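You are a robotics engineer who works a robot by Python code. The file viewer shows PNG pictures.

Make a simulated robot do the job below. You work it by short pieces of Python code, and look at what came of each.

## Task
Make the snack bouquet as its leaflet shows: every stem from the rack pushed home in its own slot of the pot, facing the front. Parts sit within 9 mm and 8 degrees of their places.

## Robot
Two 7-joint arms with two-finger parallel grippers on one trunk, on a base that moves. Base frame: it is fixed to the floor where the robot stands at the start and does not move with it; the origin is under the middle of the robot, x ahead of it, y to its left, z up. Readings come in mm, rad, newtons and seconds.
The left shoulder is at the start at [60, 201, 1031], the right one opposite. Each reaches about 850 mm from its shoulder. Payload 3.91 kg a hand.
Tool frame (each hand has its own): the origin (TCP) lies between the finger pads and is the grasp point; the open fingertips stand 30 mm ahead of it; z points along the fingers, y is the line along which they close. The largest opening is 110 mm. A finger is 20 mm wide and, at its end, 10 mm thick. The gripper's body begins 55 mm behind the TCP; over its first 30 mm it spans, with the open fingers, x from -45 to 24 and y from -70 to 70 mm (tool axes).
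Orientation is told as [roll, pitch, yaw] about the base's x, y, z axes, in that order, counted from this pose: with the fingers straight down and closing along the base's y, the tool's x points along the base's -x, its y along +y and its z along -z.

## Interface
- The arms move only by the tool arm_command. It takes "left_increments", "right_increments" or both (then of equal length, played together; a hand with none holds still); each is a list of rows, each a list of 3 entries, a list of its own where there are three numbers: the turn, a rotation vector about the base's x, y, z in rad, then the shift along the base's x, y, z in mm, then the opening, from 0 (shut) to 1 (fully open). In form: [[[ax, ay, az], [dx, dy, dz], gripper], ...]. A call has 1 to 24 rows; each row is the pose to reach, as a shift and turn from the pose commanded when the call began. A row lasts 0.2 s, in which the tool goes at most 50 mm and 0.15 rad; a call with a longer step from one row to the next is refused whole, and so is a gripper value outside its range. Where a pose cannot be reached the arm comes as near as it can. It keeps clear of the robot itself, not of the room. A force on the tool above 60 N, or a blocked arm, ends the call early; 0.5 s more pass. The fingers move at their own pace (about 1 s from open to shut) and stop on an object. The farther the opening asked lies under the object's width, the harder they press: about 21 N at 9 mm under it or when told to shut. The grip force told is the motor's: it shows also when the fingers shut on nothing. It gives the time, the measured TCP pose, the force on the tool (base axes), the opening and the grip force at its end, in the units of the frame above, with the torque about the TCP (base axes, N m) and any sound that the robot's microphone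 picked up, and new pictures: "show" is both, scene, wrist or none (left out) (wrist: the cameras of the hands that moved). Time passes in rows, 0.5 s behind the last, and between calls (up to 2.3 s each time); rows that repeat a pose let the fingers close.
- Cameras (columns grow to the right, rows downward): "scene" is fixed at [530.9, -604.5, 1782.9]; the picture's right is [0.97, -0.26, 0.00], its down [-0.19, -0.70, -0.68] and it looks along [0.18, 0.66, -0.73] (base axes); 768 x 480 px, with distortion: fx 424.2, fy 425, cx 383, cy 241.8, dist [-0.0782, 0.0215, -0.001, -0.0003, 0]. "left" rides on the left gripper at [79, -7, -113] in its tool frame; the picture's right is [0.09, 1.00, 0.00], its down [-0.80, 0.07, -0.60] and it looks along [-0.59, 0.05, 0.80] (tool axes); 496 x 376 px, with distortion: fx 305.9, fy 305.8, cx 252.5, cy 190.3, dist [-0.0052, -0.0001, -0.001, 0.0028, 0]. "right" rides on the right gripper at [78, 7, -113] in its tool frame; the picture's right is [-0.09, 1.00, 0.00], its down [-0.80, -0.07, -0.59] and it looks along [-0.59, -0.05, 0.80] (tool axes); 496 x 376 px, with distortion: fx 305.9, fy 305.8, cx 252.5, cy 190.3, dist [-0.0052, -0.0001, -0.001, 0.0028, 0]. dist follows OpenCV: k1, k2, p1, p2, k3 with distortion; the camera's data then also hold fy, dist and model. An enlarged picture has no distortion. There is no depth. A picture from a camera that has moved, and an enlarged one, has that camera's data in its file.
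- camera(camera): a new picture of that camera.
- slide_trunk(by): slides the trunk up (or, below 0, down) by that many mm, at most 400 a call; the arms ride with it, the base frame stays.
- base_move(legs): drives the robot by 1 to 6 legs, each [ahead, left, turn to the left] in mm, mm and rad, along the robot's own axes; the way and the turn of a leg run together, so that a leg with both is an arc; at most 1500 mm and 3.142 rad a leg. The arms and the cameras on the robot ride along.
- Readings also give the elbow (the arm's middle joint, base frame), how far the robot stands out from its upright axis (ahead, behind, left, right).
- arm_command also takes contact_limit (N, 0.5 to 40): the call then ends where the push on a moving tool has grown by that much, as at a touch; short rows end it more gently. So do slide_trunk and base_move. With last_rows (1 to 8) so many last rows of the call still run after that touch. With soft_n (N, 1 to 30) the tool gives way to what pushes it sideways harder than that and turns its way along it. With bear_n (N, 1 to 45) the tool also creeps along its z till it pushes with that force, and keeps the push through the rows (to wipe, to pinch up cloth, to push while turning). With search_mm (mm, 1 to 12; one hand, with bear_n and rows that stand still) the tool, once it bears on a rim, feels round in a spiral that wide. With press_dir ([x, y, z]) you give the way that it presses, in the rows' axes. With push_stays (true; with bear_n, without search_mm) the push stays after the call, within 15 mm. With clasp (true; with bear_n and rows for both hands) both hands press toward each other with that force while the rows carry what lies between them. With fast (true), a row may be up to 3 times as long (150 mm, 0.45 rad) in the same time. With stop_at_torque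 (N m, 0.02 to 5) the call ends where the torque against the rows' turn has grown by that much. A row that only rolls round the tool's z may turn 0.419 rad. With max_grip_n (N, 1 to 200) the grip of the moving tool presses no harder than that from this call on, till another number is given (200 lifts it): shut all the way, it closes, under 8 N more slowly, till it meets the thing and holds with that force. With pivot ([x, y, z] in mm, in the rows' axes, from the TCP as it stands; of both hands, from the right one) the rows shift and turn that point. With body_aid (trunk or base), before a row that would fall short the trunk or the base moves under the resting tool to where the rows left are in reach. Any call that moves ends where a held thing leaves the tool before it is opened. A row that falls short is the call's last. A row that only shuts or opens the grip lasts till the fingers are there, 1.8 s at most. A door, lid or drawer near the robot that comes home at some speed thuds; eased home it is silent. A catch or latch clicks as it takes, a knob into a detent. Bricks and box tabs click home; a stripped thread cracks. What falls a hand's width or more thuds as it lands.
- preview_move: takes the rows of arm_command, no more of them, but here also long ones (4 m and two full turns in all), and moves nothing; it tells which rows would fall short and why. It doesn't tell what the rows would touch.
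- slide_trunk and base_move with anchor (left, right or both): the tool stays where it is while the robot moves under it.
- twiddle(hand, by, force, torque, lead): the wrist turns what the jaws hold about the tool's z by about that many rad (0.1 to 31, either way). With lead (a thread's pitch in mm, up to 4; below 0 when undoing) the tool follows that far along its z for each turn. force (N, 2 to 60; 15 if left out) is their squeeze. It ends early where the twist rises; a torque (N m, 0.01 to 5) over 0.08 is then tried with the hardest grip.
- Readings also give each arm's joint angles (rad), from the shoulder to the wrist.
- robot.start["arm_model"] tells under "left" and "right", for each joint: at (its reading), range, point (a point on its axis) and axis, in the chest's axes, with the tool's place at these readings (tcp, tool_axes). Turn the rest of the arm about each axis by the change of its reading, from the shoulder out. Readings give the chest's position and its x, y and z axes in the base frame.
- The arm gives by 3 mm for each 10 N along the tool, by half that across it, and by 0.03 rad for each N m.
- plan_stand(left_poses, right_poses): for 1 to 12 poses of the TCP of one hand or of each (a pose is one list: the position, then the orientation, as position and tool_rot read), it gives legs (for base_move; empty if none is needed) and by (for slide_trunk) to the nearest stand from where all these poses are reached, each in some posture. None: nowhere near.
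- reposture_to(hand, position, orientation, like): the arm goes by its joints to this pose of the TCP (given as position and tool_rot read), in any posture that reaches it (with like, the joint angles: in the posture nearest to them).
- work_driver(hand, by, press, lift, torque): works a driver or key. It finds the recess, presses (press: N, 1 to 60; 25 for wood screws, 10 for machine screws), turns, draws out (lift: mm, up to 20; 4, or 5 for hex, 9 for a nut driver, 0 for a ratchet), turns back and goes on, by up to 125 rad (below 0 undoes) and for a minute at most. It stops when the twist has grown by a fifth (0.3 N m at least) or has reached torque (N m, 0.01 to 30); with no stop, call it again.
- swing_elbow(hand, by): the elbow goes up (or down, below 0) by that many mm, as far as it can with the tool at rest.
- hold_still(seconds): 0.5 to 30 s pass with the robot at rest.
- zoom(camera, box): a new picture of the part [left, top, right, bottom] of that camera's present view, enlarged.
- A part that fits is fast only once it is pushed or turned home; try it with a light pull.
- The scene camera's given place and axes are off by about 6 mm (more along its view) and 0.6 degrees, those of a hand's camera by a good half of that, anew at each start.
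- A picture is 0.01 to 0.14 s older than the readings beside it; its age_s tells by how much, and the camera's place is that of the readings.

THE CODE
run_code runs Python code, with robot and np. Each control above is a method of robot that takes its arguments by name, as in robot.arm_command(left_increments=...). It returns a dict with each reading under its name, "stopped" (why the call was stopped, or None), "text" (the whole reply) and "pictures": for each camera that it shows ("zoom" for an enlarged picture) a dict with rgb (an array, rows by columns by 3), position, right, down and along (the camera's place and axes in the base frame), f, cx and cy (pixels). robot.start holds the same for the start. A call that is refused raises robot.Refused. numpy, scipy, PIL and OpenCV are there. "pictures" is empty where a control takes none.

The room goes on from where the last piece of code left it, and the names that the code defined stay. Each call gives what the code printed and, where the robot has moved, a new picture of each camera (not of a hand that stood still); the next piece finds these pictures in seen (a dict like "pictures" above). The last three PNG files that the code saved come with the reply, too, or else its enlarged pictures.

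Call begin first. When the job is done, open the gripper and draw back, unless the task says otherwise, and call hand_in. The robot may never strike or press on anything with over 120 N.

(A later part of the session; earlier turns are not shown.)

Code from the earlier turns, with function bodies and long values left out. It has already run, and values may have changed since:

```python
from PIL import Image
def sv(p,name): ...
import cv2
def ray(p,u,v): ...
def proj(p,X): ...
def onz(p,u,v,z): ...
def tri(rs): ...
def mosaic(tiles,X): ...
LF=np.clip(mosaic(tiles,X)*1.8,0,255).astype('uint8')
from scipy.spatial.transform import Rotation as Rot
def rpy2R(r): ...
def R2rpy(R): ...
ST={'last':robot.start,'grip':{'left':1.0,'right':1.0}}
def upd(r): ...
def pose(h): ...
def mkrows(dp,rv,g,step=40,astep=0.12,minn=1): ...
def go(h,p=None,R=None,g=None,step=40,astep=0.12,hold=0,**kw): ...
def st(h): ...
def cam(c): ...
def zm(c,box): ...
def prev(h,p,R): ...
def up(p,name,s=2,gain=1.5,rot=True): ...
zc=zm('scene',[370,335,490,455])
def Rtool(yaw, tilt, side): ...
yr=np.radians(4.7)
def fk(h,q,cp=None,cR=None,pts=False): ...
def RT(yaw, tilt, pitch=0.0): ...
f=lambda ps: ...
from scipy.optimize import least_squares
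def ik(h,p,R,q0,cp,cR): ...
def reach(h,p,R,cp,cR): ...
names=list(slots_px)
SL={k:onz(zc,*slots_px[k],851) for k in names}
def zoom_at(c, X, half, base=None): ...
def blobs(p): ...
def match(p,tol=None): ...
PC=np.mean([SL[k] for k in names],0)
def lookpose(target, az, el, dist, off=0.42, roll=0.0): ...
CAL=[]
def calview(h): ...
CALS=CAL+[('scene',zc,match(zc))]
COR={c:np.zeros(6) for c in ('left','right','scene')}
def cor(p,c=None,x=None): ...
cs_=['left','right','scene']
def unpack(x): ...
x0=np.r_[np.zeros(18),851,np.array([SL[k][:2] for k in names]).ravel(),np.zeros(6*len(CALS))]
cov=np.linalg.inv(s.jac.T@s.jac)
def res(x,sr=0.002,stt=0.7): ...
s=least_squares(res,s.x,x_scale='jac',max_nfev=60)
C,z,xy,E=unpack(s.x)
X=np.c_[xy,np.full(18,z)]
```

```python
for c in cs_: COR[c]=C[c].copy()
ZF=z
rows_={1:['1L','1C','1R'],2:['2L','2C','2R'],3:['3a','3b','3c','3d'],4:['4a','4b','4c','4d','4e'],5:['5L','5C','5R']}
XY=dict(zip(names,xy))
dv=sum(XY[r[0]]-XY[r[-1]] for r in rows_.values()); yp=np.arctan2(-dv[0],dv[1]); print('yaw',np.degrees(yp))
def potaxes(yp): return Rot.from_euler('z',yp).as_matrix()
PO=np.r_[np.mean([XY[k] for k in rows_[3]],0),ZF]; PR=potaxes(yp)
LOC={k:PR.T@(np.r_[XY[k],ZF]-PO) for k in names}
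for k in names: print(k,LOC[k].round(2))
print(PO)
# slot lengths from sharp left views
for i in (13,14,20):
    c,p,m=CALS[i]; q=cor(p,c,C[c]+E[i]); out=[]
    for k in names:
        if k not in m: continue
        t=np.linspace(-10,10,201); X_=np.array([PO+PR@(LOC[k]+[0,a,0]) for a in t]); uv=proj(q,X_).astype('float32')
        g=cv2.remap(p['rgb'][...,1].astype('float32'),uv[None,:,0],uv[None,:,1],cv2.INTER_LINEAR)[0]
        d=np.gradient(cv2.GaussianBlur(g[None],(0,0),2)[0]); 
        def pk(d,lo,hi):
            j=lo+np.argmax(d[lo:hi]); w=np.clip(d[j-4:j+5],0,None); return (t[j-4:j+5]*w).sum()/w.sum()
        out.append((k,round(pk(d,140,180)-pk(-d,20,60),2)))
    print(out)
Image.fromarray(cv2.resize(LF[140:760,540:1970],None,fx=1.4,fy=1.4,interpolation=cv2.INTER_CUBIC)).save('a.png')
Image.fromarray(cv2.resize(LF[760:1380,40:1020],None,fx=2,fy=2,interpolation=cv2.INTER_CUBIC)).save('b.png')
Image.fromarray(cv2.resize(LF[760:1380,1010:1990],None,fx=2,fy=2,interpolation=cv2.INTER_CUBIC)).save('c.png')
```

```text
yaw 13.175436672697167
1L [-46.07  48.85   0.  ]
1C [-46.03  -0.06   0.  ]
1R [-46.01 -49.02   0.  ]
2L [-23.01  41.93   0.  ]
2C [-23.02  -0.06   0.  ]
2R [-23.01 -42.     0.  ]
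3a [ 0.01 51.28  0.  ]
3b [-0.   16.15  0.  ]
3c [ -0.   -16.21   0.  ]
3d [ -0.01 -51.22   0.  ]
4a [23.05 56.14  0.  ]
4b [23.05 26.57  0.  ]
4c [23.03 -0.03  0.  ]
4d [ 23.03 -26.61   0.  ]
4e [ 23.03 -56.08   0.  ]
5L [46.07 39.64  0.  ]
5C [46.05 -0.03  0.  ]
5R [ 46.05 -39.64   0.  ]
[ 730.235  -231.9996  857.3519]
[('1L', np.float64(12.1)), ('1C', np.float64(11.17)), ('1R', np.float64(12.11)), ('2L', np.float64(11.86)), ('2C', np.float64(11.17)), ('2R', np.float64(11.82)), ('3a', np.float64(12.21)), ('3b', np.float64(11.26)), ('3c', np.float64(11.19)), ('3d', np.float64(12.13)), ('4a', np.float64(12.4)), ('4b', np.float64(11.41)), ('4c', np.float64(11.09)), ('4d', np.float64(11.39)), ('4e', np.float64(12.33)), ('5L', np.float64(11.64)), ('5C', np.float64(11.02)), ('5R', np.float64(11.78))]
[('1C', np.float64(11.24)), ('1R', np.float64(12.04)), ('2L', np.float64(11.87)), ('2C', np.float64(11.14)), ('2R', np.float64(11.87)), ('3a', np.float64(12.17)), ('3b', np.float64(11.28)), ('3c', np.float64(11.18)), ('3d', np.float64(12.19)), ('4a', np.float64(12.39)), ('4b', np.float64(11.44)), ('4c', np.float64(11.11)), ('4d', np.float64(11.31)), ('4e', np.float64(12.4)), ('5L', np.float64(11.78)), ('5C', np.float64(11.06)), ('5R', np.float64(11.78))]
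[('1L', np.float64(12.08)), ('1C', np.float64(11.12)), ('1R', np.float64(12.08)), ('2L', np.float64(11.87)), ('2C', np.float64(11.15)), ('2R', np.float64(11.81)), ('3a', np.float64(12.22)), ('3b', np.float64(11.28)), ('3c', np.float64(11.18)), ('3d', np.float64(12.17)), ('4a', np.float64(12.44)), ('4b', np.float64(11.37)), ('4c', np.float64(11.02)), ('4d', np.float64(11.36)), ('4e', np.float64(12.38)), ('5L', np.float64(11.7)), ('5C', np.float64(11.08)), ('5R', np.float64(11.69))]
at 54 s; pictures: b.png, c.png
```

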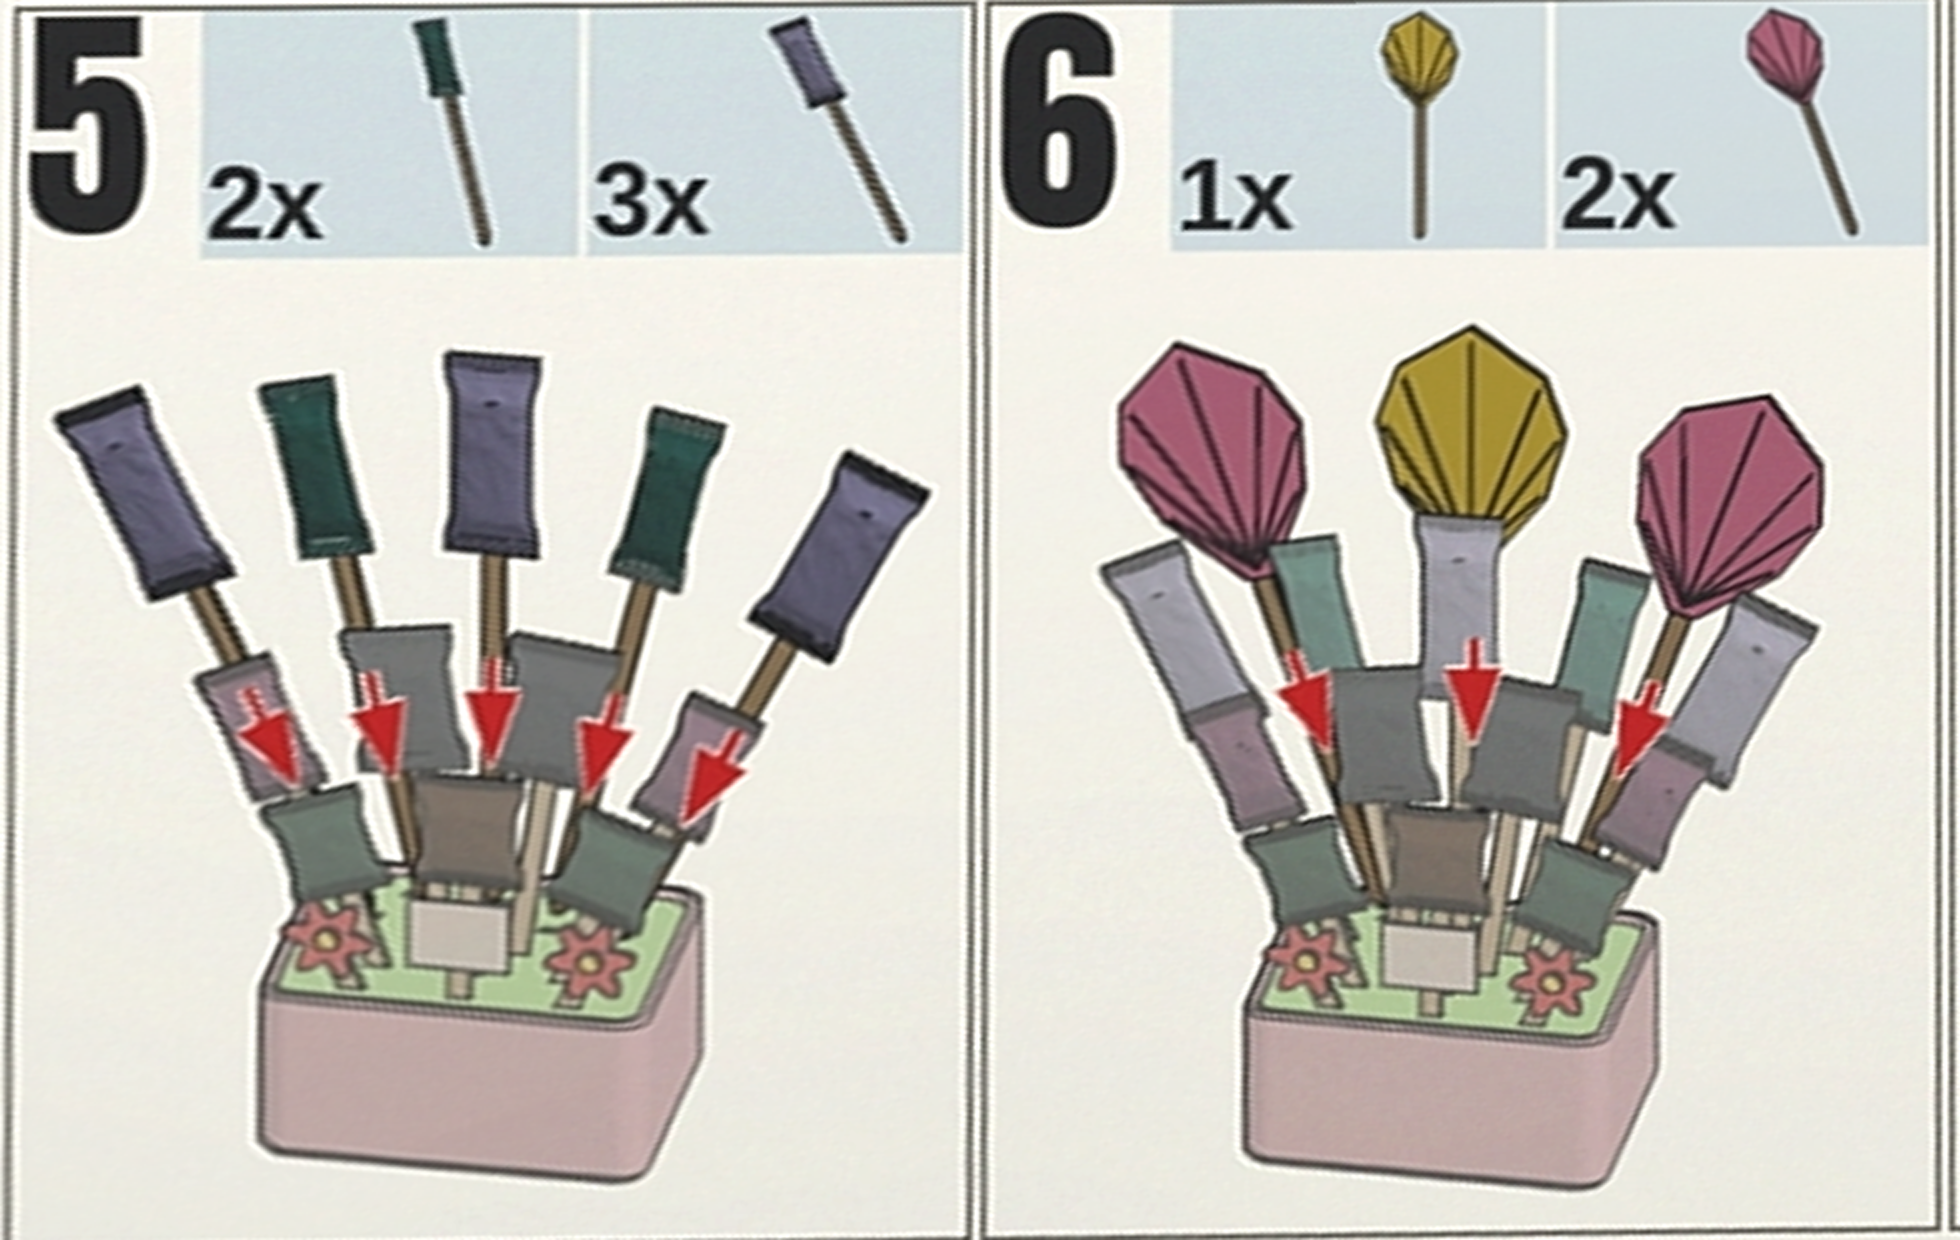

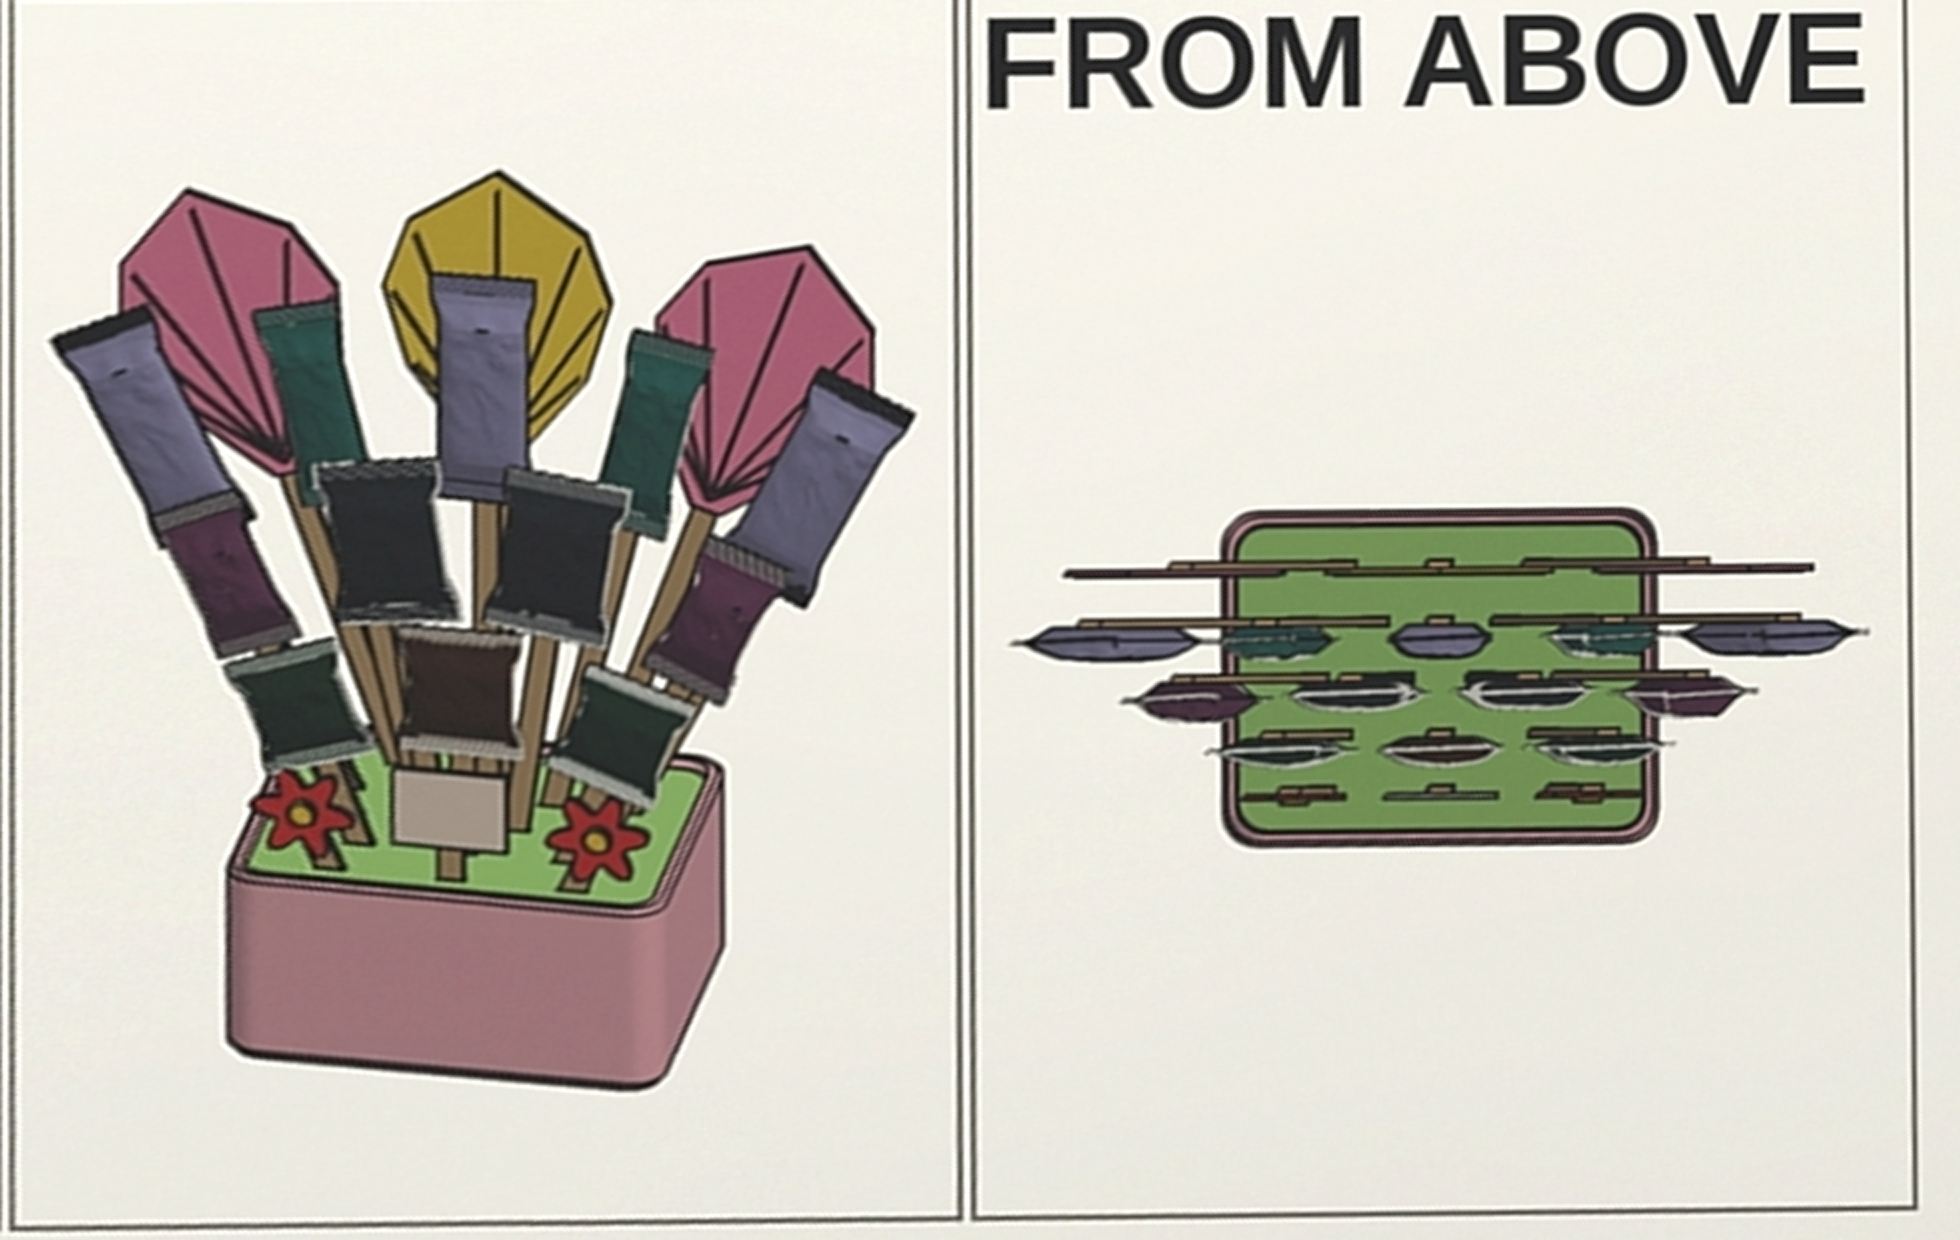

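```python
TILT={'1L':23,'1C':0,'1R':-23,'2L':20,'2C':0,'2R':-20,'3a':24,'3b':8,'3c':-8,'3d':-24,'4a':26,'4b':13,'4c':0,'4d':-13,'4e':-26,'5L':19,'5C':0,'5R':-19}
LOC={k:np.array([(int(k[0])-3)*23.0,115*np.tan(np.radians(TILT[k])),0]) for k in names}
def slot(k): return PO+PR@LOC[k]
def chest(): return np.array(ST['last']['chest position']),np.array(ST['last']['chest axes']).T
go('left',[540,-150,1130],rpy2R([0,-0.2,0.0]))
r=upd(robot.swing_elbow(hand='left',by=150)); st('left')
go('left',[500,110,1130],rpy2R([0,-0.3,0.09])); st('left')
r=upd(robot.swing_elbow(hand='left',by=100)); st('left')
def C_(c): p=cam(c); p['cam']=c; return cor(p)
def Z_(c,X,half,base=None): return cor(zoom_at(c,np.array(X,float),half,base))
RV=[]
p,R=lookpose([610,110,880],yr,0.75,330); print(p,R2rpy(R),reach('left',p,R,*chest()))
go('left',p,R,hold=2); st('left'); RV.append(C_('left')); up(RV[-1],'a.png',3,1.3)
```

```text
left p [539.3, -151.1, 1131.4] rot [0.008, -0.206, -0.006] F [0.0, 1.1, 0.6] T [-0.01, 0.0, -0.03] w 109.9 0.1 q [-1.157, 0.557, -0.147, 1.398, -0.278, 1.377, 0.97] elb [318.5, 104.1, 1358.5]
left p [501.0, 109.9, 1128.0] rot [-0.005, -0.291, 0.095] F [0.4, -0.5, -1.2] T [0.0, 0.0, 0.0] w 109.9 0.0 q [-0.986, -0.147, -0.269, 1.97, -0.501, 1.339, 0.791] elb [198.4, 300.7, 1330.7]
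left p [502.7, 110.0, 1129.6] rot [-0.007, -0.293, 0.092] F [0.8, -0.1, 0.7] T [-0.02, 0.02, 0.02] w 109.9 0.0 q [0.18, -0.195, 0.738, 1.969, -0.326, 1.251, 0.593] elb [165.0, 245.6, 1346.6]
[ 485.7882   99.7879 1031.718 ] [ 0.     -0.4008  0.082 ] 258.4118471916387
left p [484.0, 99.0, 1035.0] rot [0.005, -0.405, 0.083] F [-0.5, -0.4, -1.3] T [-0.02, -0.04, -0.02] w 109.9 0.1 q [0.192, -0.209, 0.799, 2.327, -0.476, 0.86, 0.82] elb [159.9, 243.0, 1346.5]
at 63 s; pictures: scene, left, a.png
```

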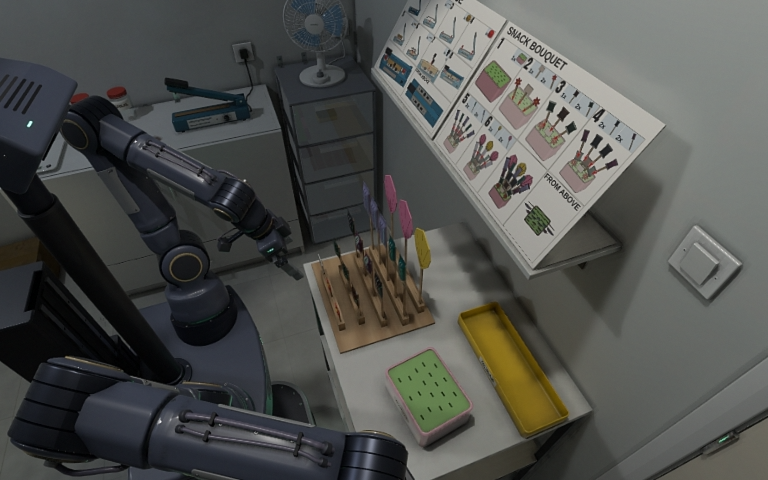

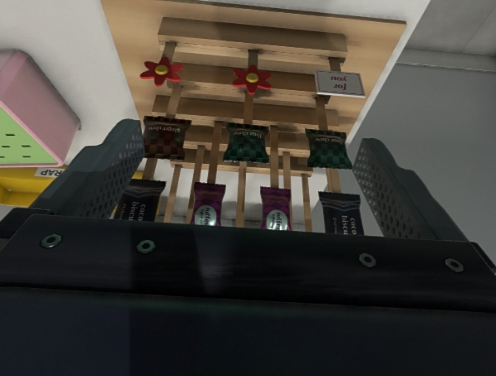

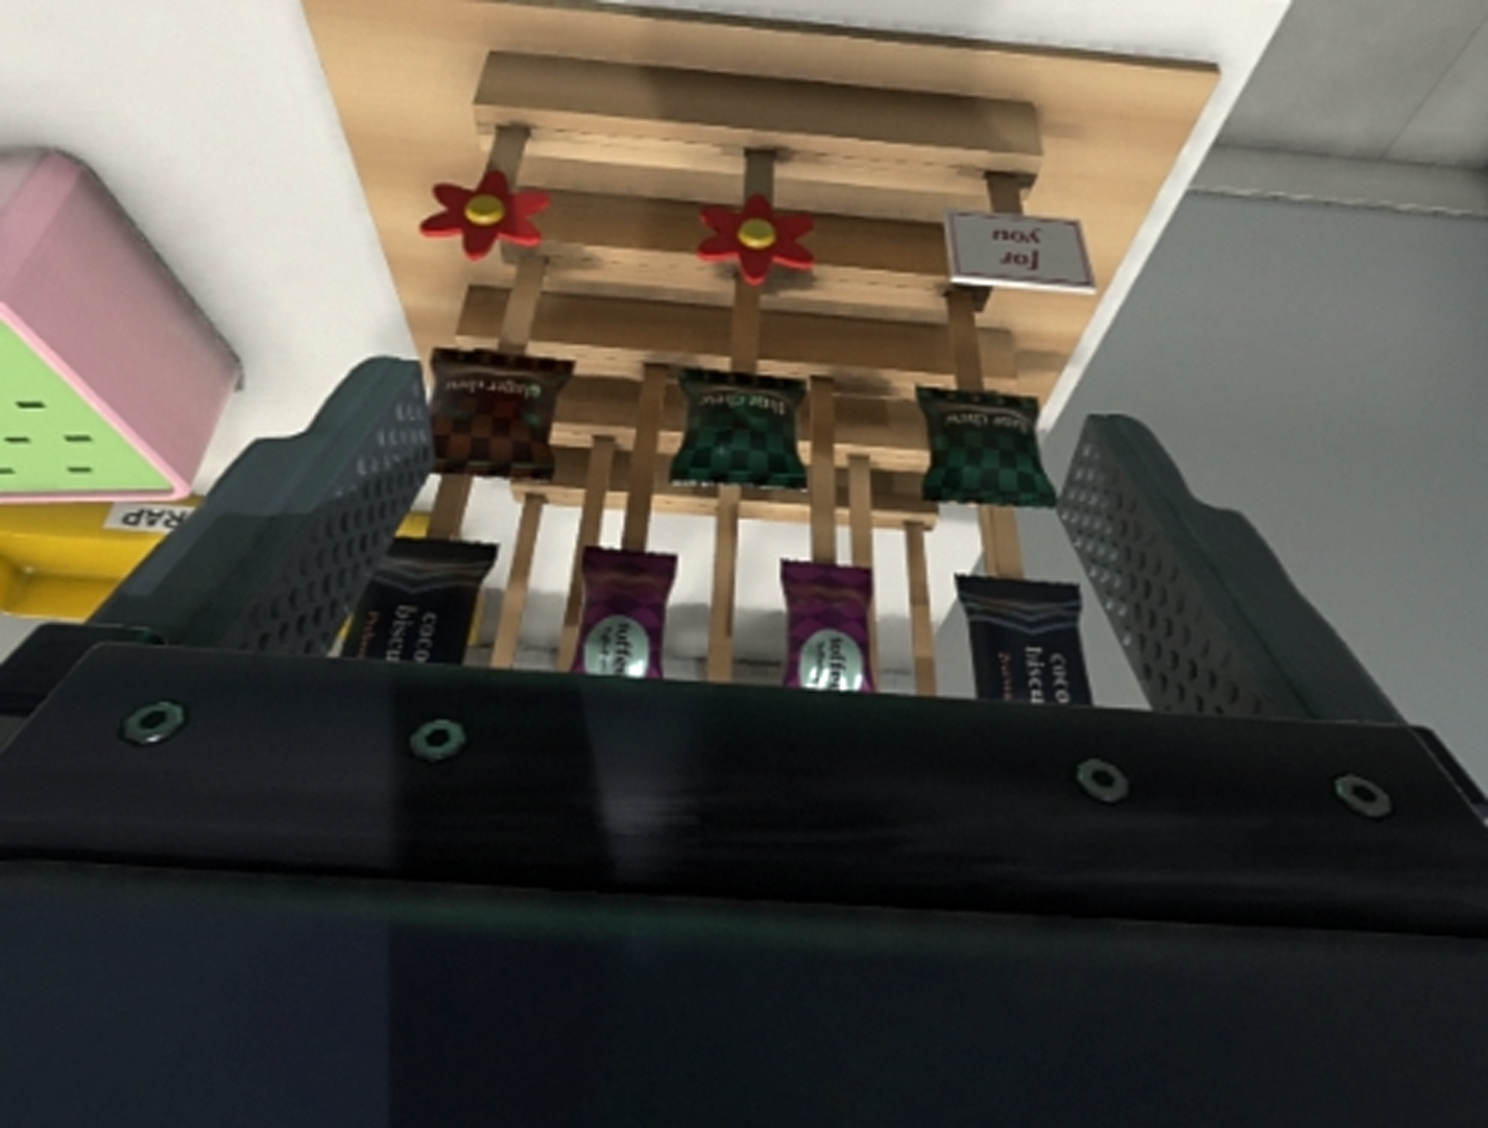

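```python
for X in ([560,195,850],[567,110,850],[575,22,850]):
    RV.append(Z_('left',X,45))
p,R=lookpose([650,150,930],yr-np.pi/2,0.62,400,off=0.42); print(p,R2rpy(R),reach('left',p,R,*chest()))
go('left',[520,250,1150],rpy2R([0,-0.2,-0.4]))
go('left',[600,360,1170],rpy2R([0,-0.3,-1.2]))
go('left',p,R,hold=2); st('left'); SV=[C_('left')]; up(SV[-1],'a.png',3,1.3)
SV.append(Z_('left',[590,170,860],75)); up(SV[-1],'b.png',2,1.3)
SV.append(Z_('left',[700,170,990],95)); up(SV[-1],'c.png',2,1.3)
```

```text
[ 633.5944  349.5453 1104.9538] [ 0.     -0.5308 -1.4888] 550.5783583561498
left p [632.6, 348.1, 1103.8] rot [0.003, -0.536, -1.495] F [0.3, -0.6, 0.1] T [-0.02, 0.0, 0.03] w 109.9 0.1 q [0.41, 0.394, 0.054, 1.131, 0.152, 1.684, -1.934] elb [343.0, 317.0, 1306.2]
at 68 s; pictures: scene, left, a.png, b.png, c.png
```

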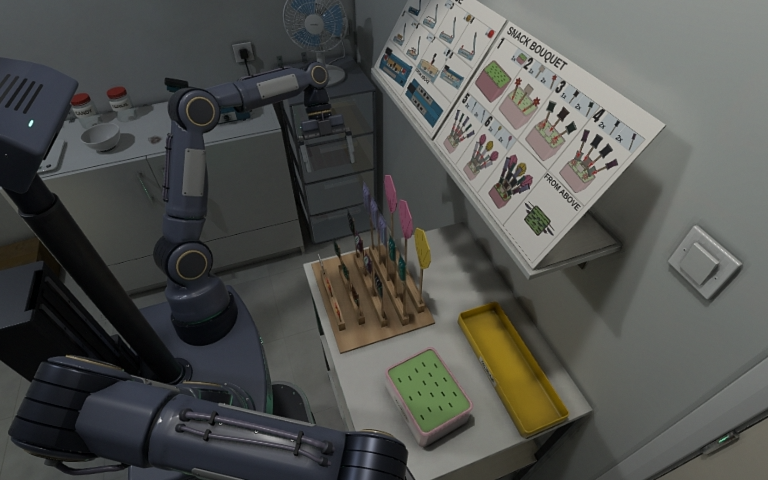

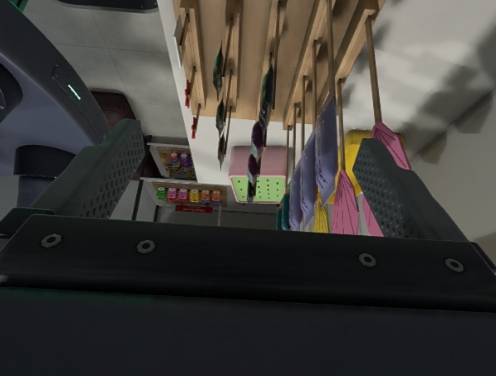

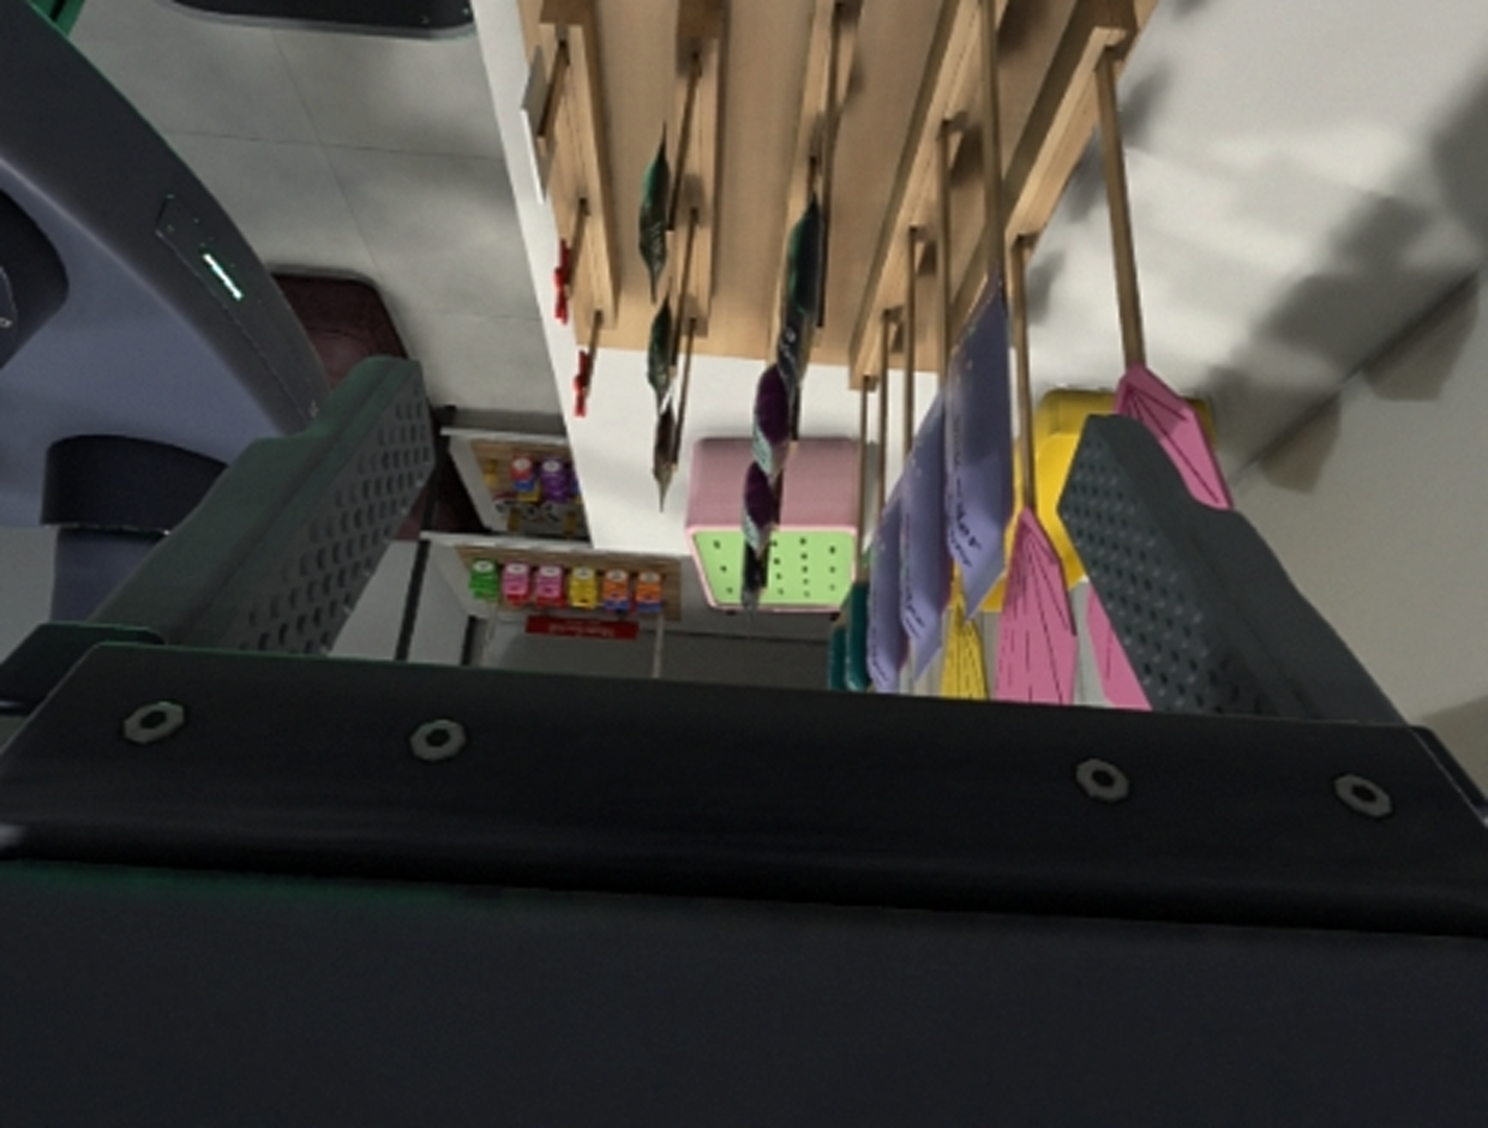

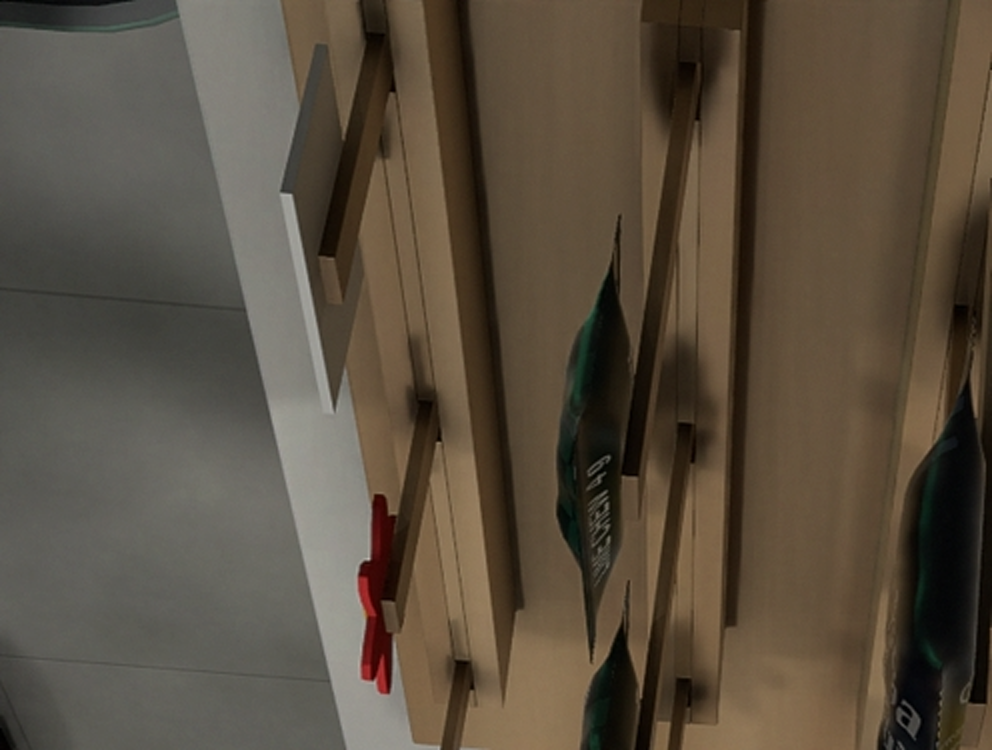

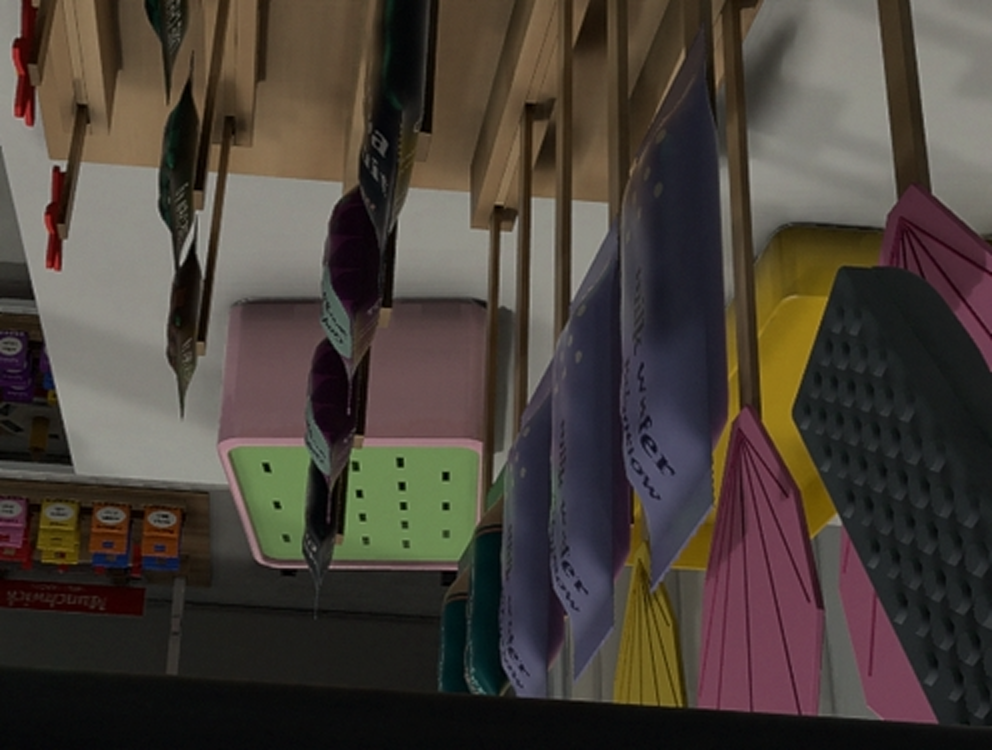

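```python
def rs(p,u,v,s): return ray(p,(u+.5)/s-.5,(v+.5)/s-.5)
print('card top L',tri([rs(RV[0],1096,292,3),rs(SV[1],287,194,2)]))
print('card top R',tri([rs(RV[0],953,283,3),rs(SV[1],331,411,2)]))
print('card bot L',tri([rs(RV[0],1083,217,3),rs(SV[1],321,45,2)]))
print('card stick base L',tri([rs(RV[0],1020,175,3),rs(SV[1],366,34,2)]))
print('fl1 stick base L',tri([rs(RV[0],775,152,3),rs(SV[1],418,402,2)]))
print('fl2 stick base L',tri([rs(RV[0],529,128,3),rs(SV[1],455,661,2)]))
print('lime1 top R',tri([rs(RV[0],922,498,3),rs(SV[1],592,662,2)]))
print('lime1 bot L',tri([rs(RV[0],1040,397,3),rs(SV[1],619,214,2)]))
print('ginger top R',tri([rs(RV[0],423,470,3),rs(SV[2],182,417,2)]))
def ortho(p,O,eu,ev,ur,vr,s=6,gain=1.4,grid=10,pts=None):
    us=np.arange(ur[0],ur[1],1/s); vs=np.arange(vr[1],vr[0],-1/s)
    U,Vv=np.meshgrid(us,vs); X=np.array(O)+U[...,None]*np.array(eu)+Vv[...,None]*np.array(ev)
    uv=proj(p,X).astype('float32')
    im=cv2.remap(np.asarray(p['rgb']),uv[...,0],uv[...,1],cv2.INTER_CUBIC)
    im=np.clip(im.astype(float)*gain,0,255).astype('uint8')
    if grid:
        ov=im.copy()
        for u in np.arange(np.ceil(ur[0]/grid)*grid,ur[1],grid):
            x=int(round((u-ur[0])*s)); cv2.line(ov,(x,0),(x,im.shape[0]),(0,255,255),1)
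        for v in np.arange(np.ceil(vr[0]/grid)*grid,vr[1],grid):
            y=int(round((vr[1]-v)*s)); cv2.line(ov,(0,y),(im.shape[1],y),(0,255,255),1)
        im=cv2.addWeighted(ov,0.35,im,0.65,0)
        for u in np.arange(np.ceil(ur[0]/grid)*grid,ur[1],grid):
            cv2.putText(im,'%g'%u,(int((u-ur[0])*s)+1,11),0,0.38,(255,255,0),1)
        for v in np.arange(np.ceil(vr[0]/grid)*grid,vr[1],grid):
            cv2.putText(im,'%g'%v,(1,int((vr[1]-v)*s)-2),0,0.38,(255,255,0),1)
    return im
def save(ims,name):
    H=max(i.shape[0] for i in ims); Image.fromarray(np.hstack([np.pad(i,((0,H-i.shape[0]),(0,4),(0,0))) for i in ims])).save(name)
```

```text
card top L (array([558.3672, 217.1358, 878.6112]), [0.07, 0.07])
card top R (array([562.8834, 171.8038, 878.6954]), [0.61, 0.61])
card bot L (array([558.2978, 217.2008, 843.9533]), [0.85, 0.85])
card stick base L (array([562.5054, 200.3622, 819.4599]), [0.12, 0.12])
fl1 stick base L (array([569.7921, 114.2411, 818.534 ]), [0.61, 0.61])
fl2 stick base L (array([576.8135,  29.2474, 818.1938]), [0.44, 0.44])
lime1 top R (array([612.6477, 174.8753, 927.3325]), [0.19, 0.19])
lime1 bot L (array([610.16  , 221.9343, 876.9852]), [0.1, 0.1])
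ginger top R (array([625.993 ,  10.3823, 932.5984]), [0.95, 0.95])
at 68 s; pictures: none, as the robot has not moved
```

```python
import time
yr=np.radians(4.78); RR=potaxes(yr); RO=np.array([570.2,109.2,0])   # front face of the middle row-1 stick
ex,ey,ez=RR.T
ims=[ortho(RV[i+1],RO-2*ex,-ey,ez,(-y-32,-y+32),(810,890),s=7) for i,y in enumerate((86,0,-85))]
save(ims,'a.png')
PT=np.radians(10)
def rack(x,y,z): return RO+RR@np.array([x,y,z])
G=rack(-1,85.8,861.5); R=RT(yr,0,PT); Pg=G-15*R[:,2]; print(G,Pg)
go('left',[530,290,1120],rpy2R([0,-0.2,-0.4]))
go('left',Pg+[-15,0,130],R,g=0.55)
go('left',Pg+[0,0,55],R,hold=2); st('left')
a=C_('left'); up(a,'b.png',2,1.3)
```

```text
[562.0538 194.6183 861.5   ] [559.4581 194.4012 876.2721]
left p [559.4, 195.6, 928.8] rot [0.001, -0.178, 0.081] F [0.2, 0.3, -0.1] T [0.01, -0.01, 0.03] w 60.8 0.1 q [0.133, 0.234, 0.229, 2.173, -0.67, 0.696, 0.553] elb [303.0, 280.5, 1340.7]
at 73 s; pictures: scene, left, a.png, b.png
```

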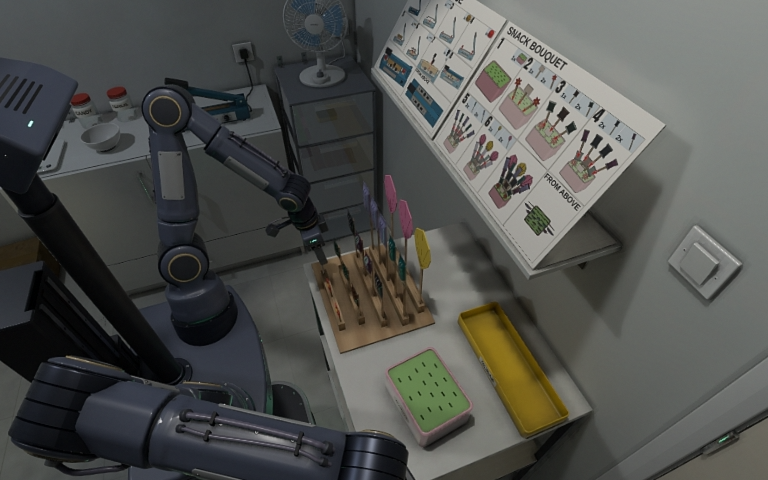

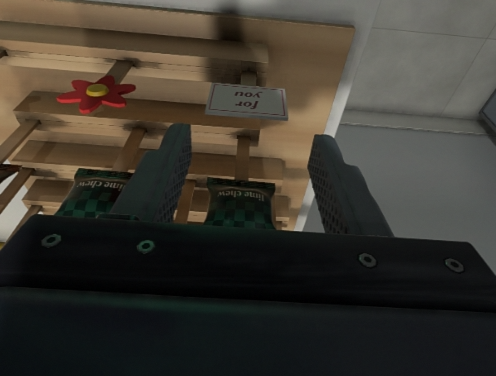

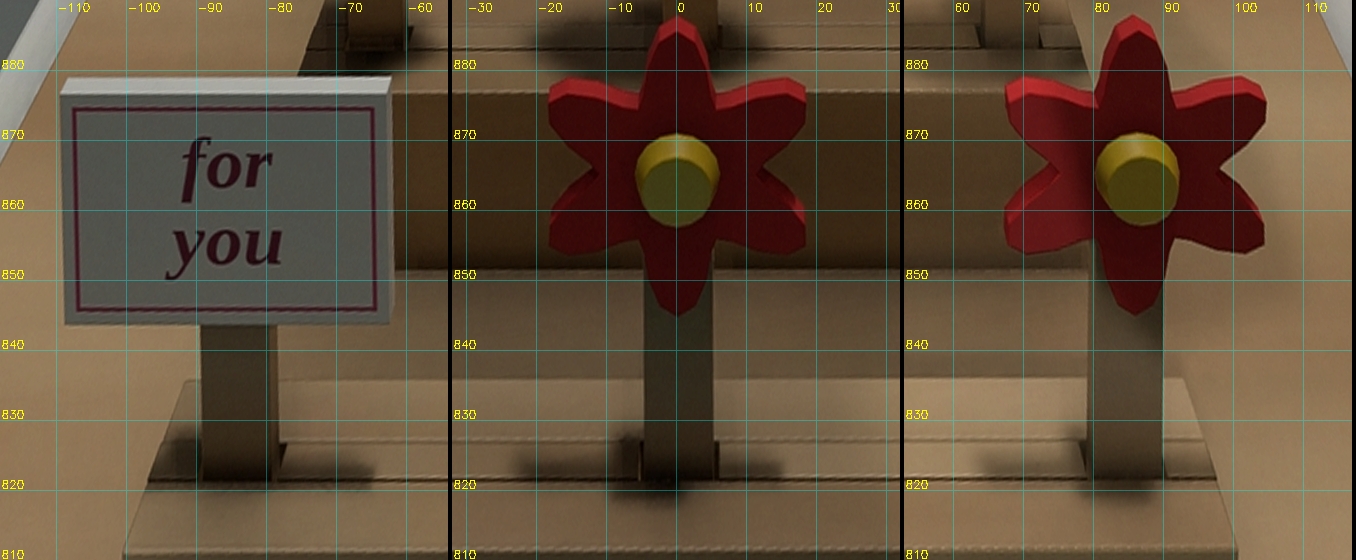

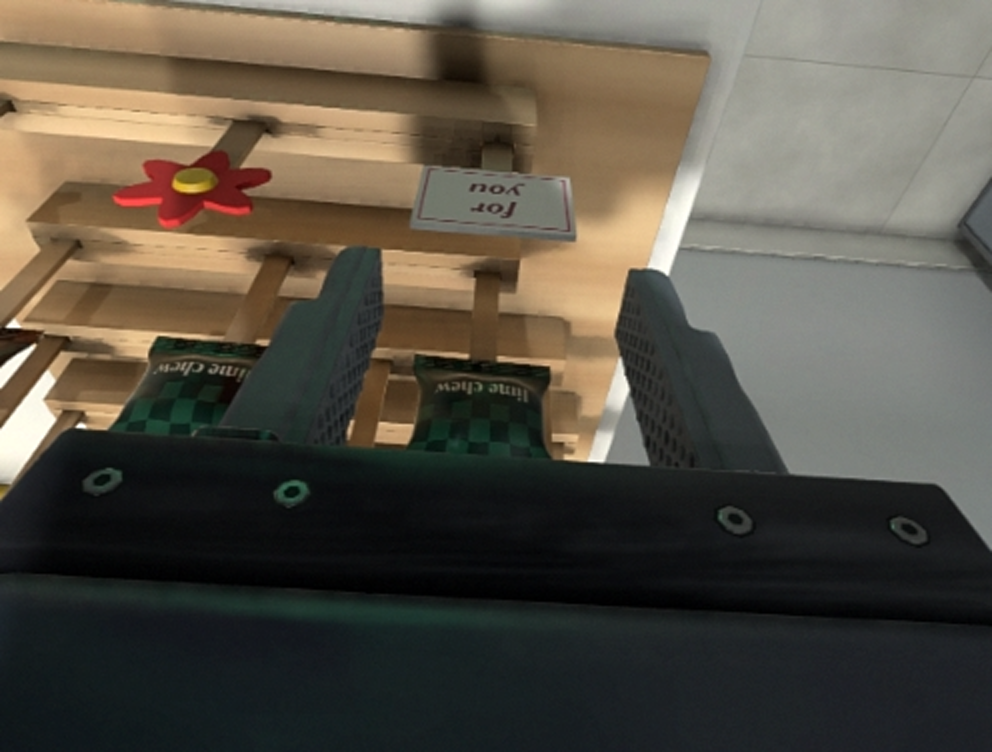

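```python
def rel(h,dp=(0,0,0),rv=(0,0,0),g=None,step=40,astep=0.12,hold=0,minn=1,**kw):
    if g is not None: ST['grip'][h]=g
    rows=mkrows(np.array(dp,float),np.array(rv,float),ST['grip'][h],step,astep,minn); rows+=[rows[-1]]*hold
    r=upd(robot.arm_command(**{h+'_increments':rows},**kw))
    if r['stopped']: print('STOPPED',r['stopped'])
    for l in r['text'].split('\n'):
        if any(w in l.lower() for w in ('sound','click','thud','heard','short','slip','microphone')): print('>>',l)
    return r
def grip_to(h,w,n=6,hold=3):
    g0=ST['grip'][h]; g1=max(w,0)/110
    rows=[[[0,0,0],[0,0,0],float(g0+(g1-g0)*(i+1)/n)] for i in range(n)]; rows+=[rows[-1]]*hold
    ST['grip'][h]=g1
    r=upd(robot.arm_command(**{h+'_increments':rows}))
    if r['stopped']: print('STOPPED',r['stopped'])
    return r
go('left',Pg,R,step=15,contact_limit=4,hold=2); st('left')
a=Z_('left',G,45); 
r=grip_to('left',33); st('left'); print(r['text'])
b=Z_('left',G,45)
save([ortho(q,RO-2*ex,-ey,ez,(-86-45,-86+45),(810,900),s=6) for q in (a,b)],'a.png')
```

```text
left p [560.9, 194.0, 876.7] rot [0.001, -0.178, 0.081] F [-0.5, -0.6, -0.2] T [-0.02, 0.01, -0.02] w 60.8 0.1 q [0.096, 0.374, 0.131, 2.222, -0.862, 0.531, 0.728] elb [349.9, 280.0, 1321.1]
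left p [559.0, 193.9, 876.8] rot [-0.004, -0.168, 0.082] F [-0.2, 1.1, 0.0] T [0.04, -0.02, 0.0] w 45.4 20.4 q [0.11, 0.377, 0.14, 2.211, -0.838, 0.539, 0.7] elb [349.7, 284.1, 1320.2]
clock: 78.5
left_position: [559.0, 193.9, 876.8]
left_tool_rot: [-0.004, -0.168, 0.082]
left_force: [-0.2, 1.1, 0.0]
left_mean force: [-0.11, -0.03, 0.02]
left_ft_torque: [0.04, -0.02, 0.0]
left_width: 45.4
left_finger_force: 20.4
left_joint angles: [0.11, 0.377, 0.14, 2.211, -0.838, 0.539, 0.7]
left_elbow: [349.7, 284.1, 1320.2]
right_position: [561.7, -480.9, 1118.0]
right_tool_rot: [0.0, -0.099, 0.298]
right_force: [-0.9, 0.1, -1.3]
right_mean force: [-0.01, 0.06, 0.04]
right_ft_torque: [-0.02, 0.02, 0.0]
right_width: 109.8
right_finger_force: 0.2
right_joint angles: [0.382, -0.089, -0.147, 1.574, -0.248, 1.405, -0.742]
right_elbow: [258.1, -358.0, 1351.1]
left joints allow a turn about the tool's z of: [4.014, -4.189]
trunk travel left (down, up): [-475.0, 115.0]
robot x, y, heading: [200.8, -52.8, 0.091]
stands out: [418.0, 287.0, 389.0, 531.0]
chest position: [198.8, -55.6, 1030.3]
chest axes: [[0.9956, 0.0939, -0.0012], [-0.0939, 0.9956, 0.0004], [0.0012, -0.0002, 1.0]]
at 78 s; pictures: scene, left, a.png
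```

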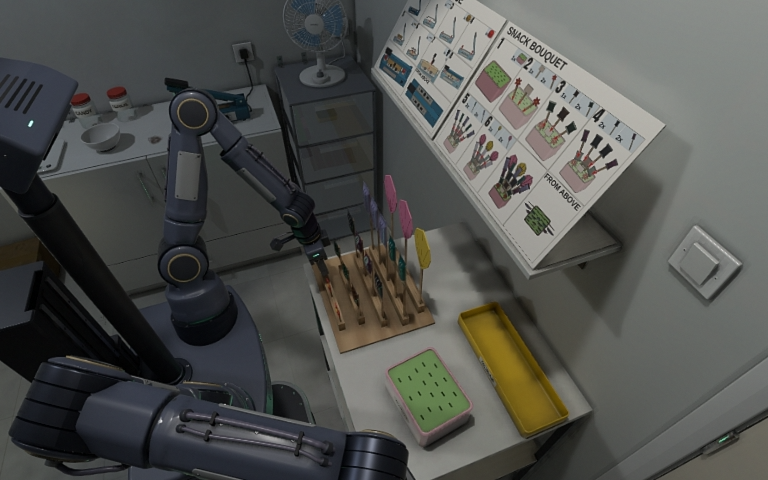

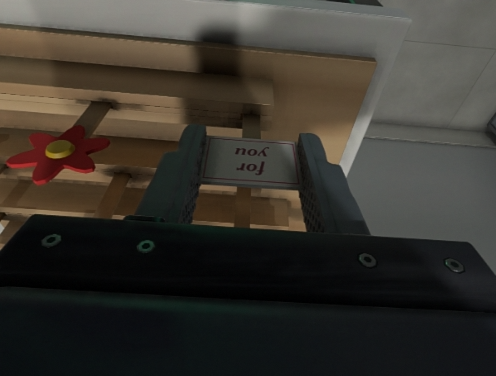

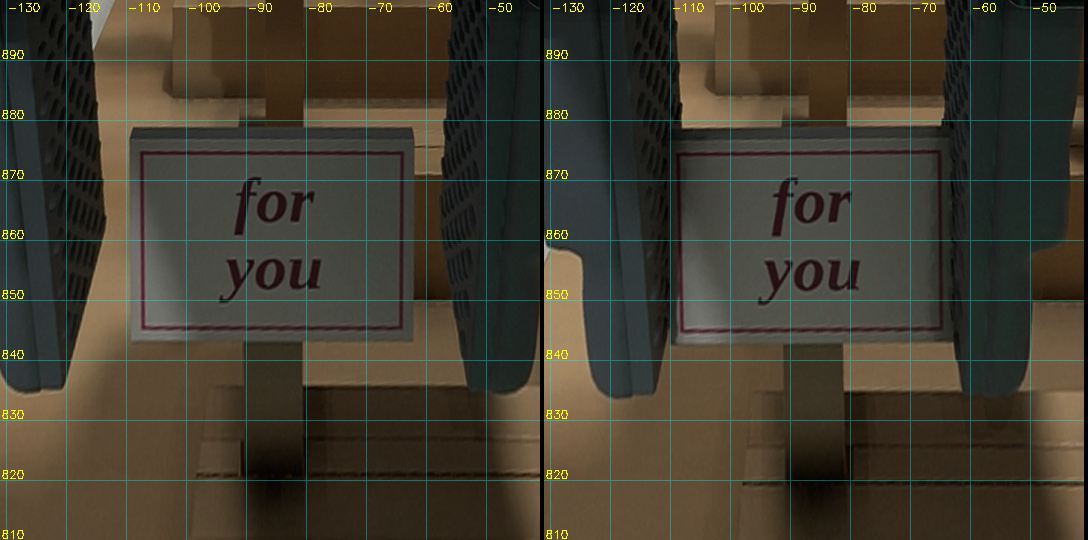

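```python
r=rel('left',[0,0,45],step=8,contact_limit=6); st('left')
r=rel('left',[-10,0,60],hold=2); st('left')
p,R=pose('left')
a=Z_('left',p+[0,0,-60],40); up(a,'a.png',2,1.6)
b=Z_('scene',p+[0,0,-50],40); up(b,'b.png',1,1.8)
```

```text
left p [559.6, 193.7, 922.3] rot [0.001, -0.176, 0.081] F [-0.2, 0.1, -0.6] T [-0.02, 0.02, 0.02] w 45.4 19.8 q [0.12, 0.25, 0.213, 2.178, -0.686, 0.681, 0.572] elb [311.8, 285.0, 1335.6]
left p [551.2, 194.2, 985.6] rot [-0.006, -0.168, 0.081] F [-0.4, 0.8, -0.7] T [0.03, 0.01, 0.0] w 45.4 20.0 q [0.113, 0.096, 0.269, 2.112, -0.511, 0.881, 0.429] elb [259.9, 271.0, 1345.0]
at 82 s; pictures: scene, left, a.png, b.png
```

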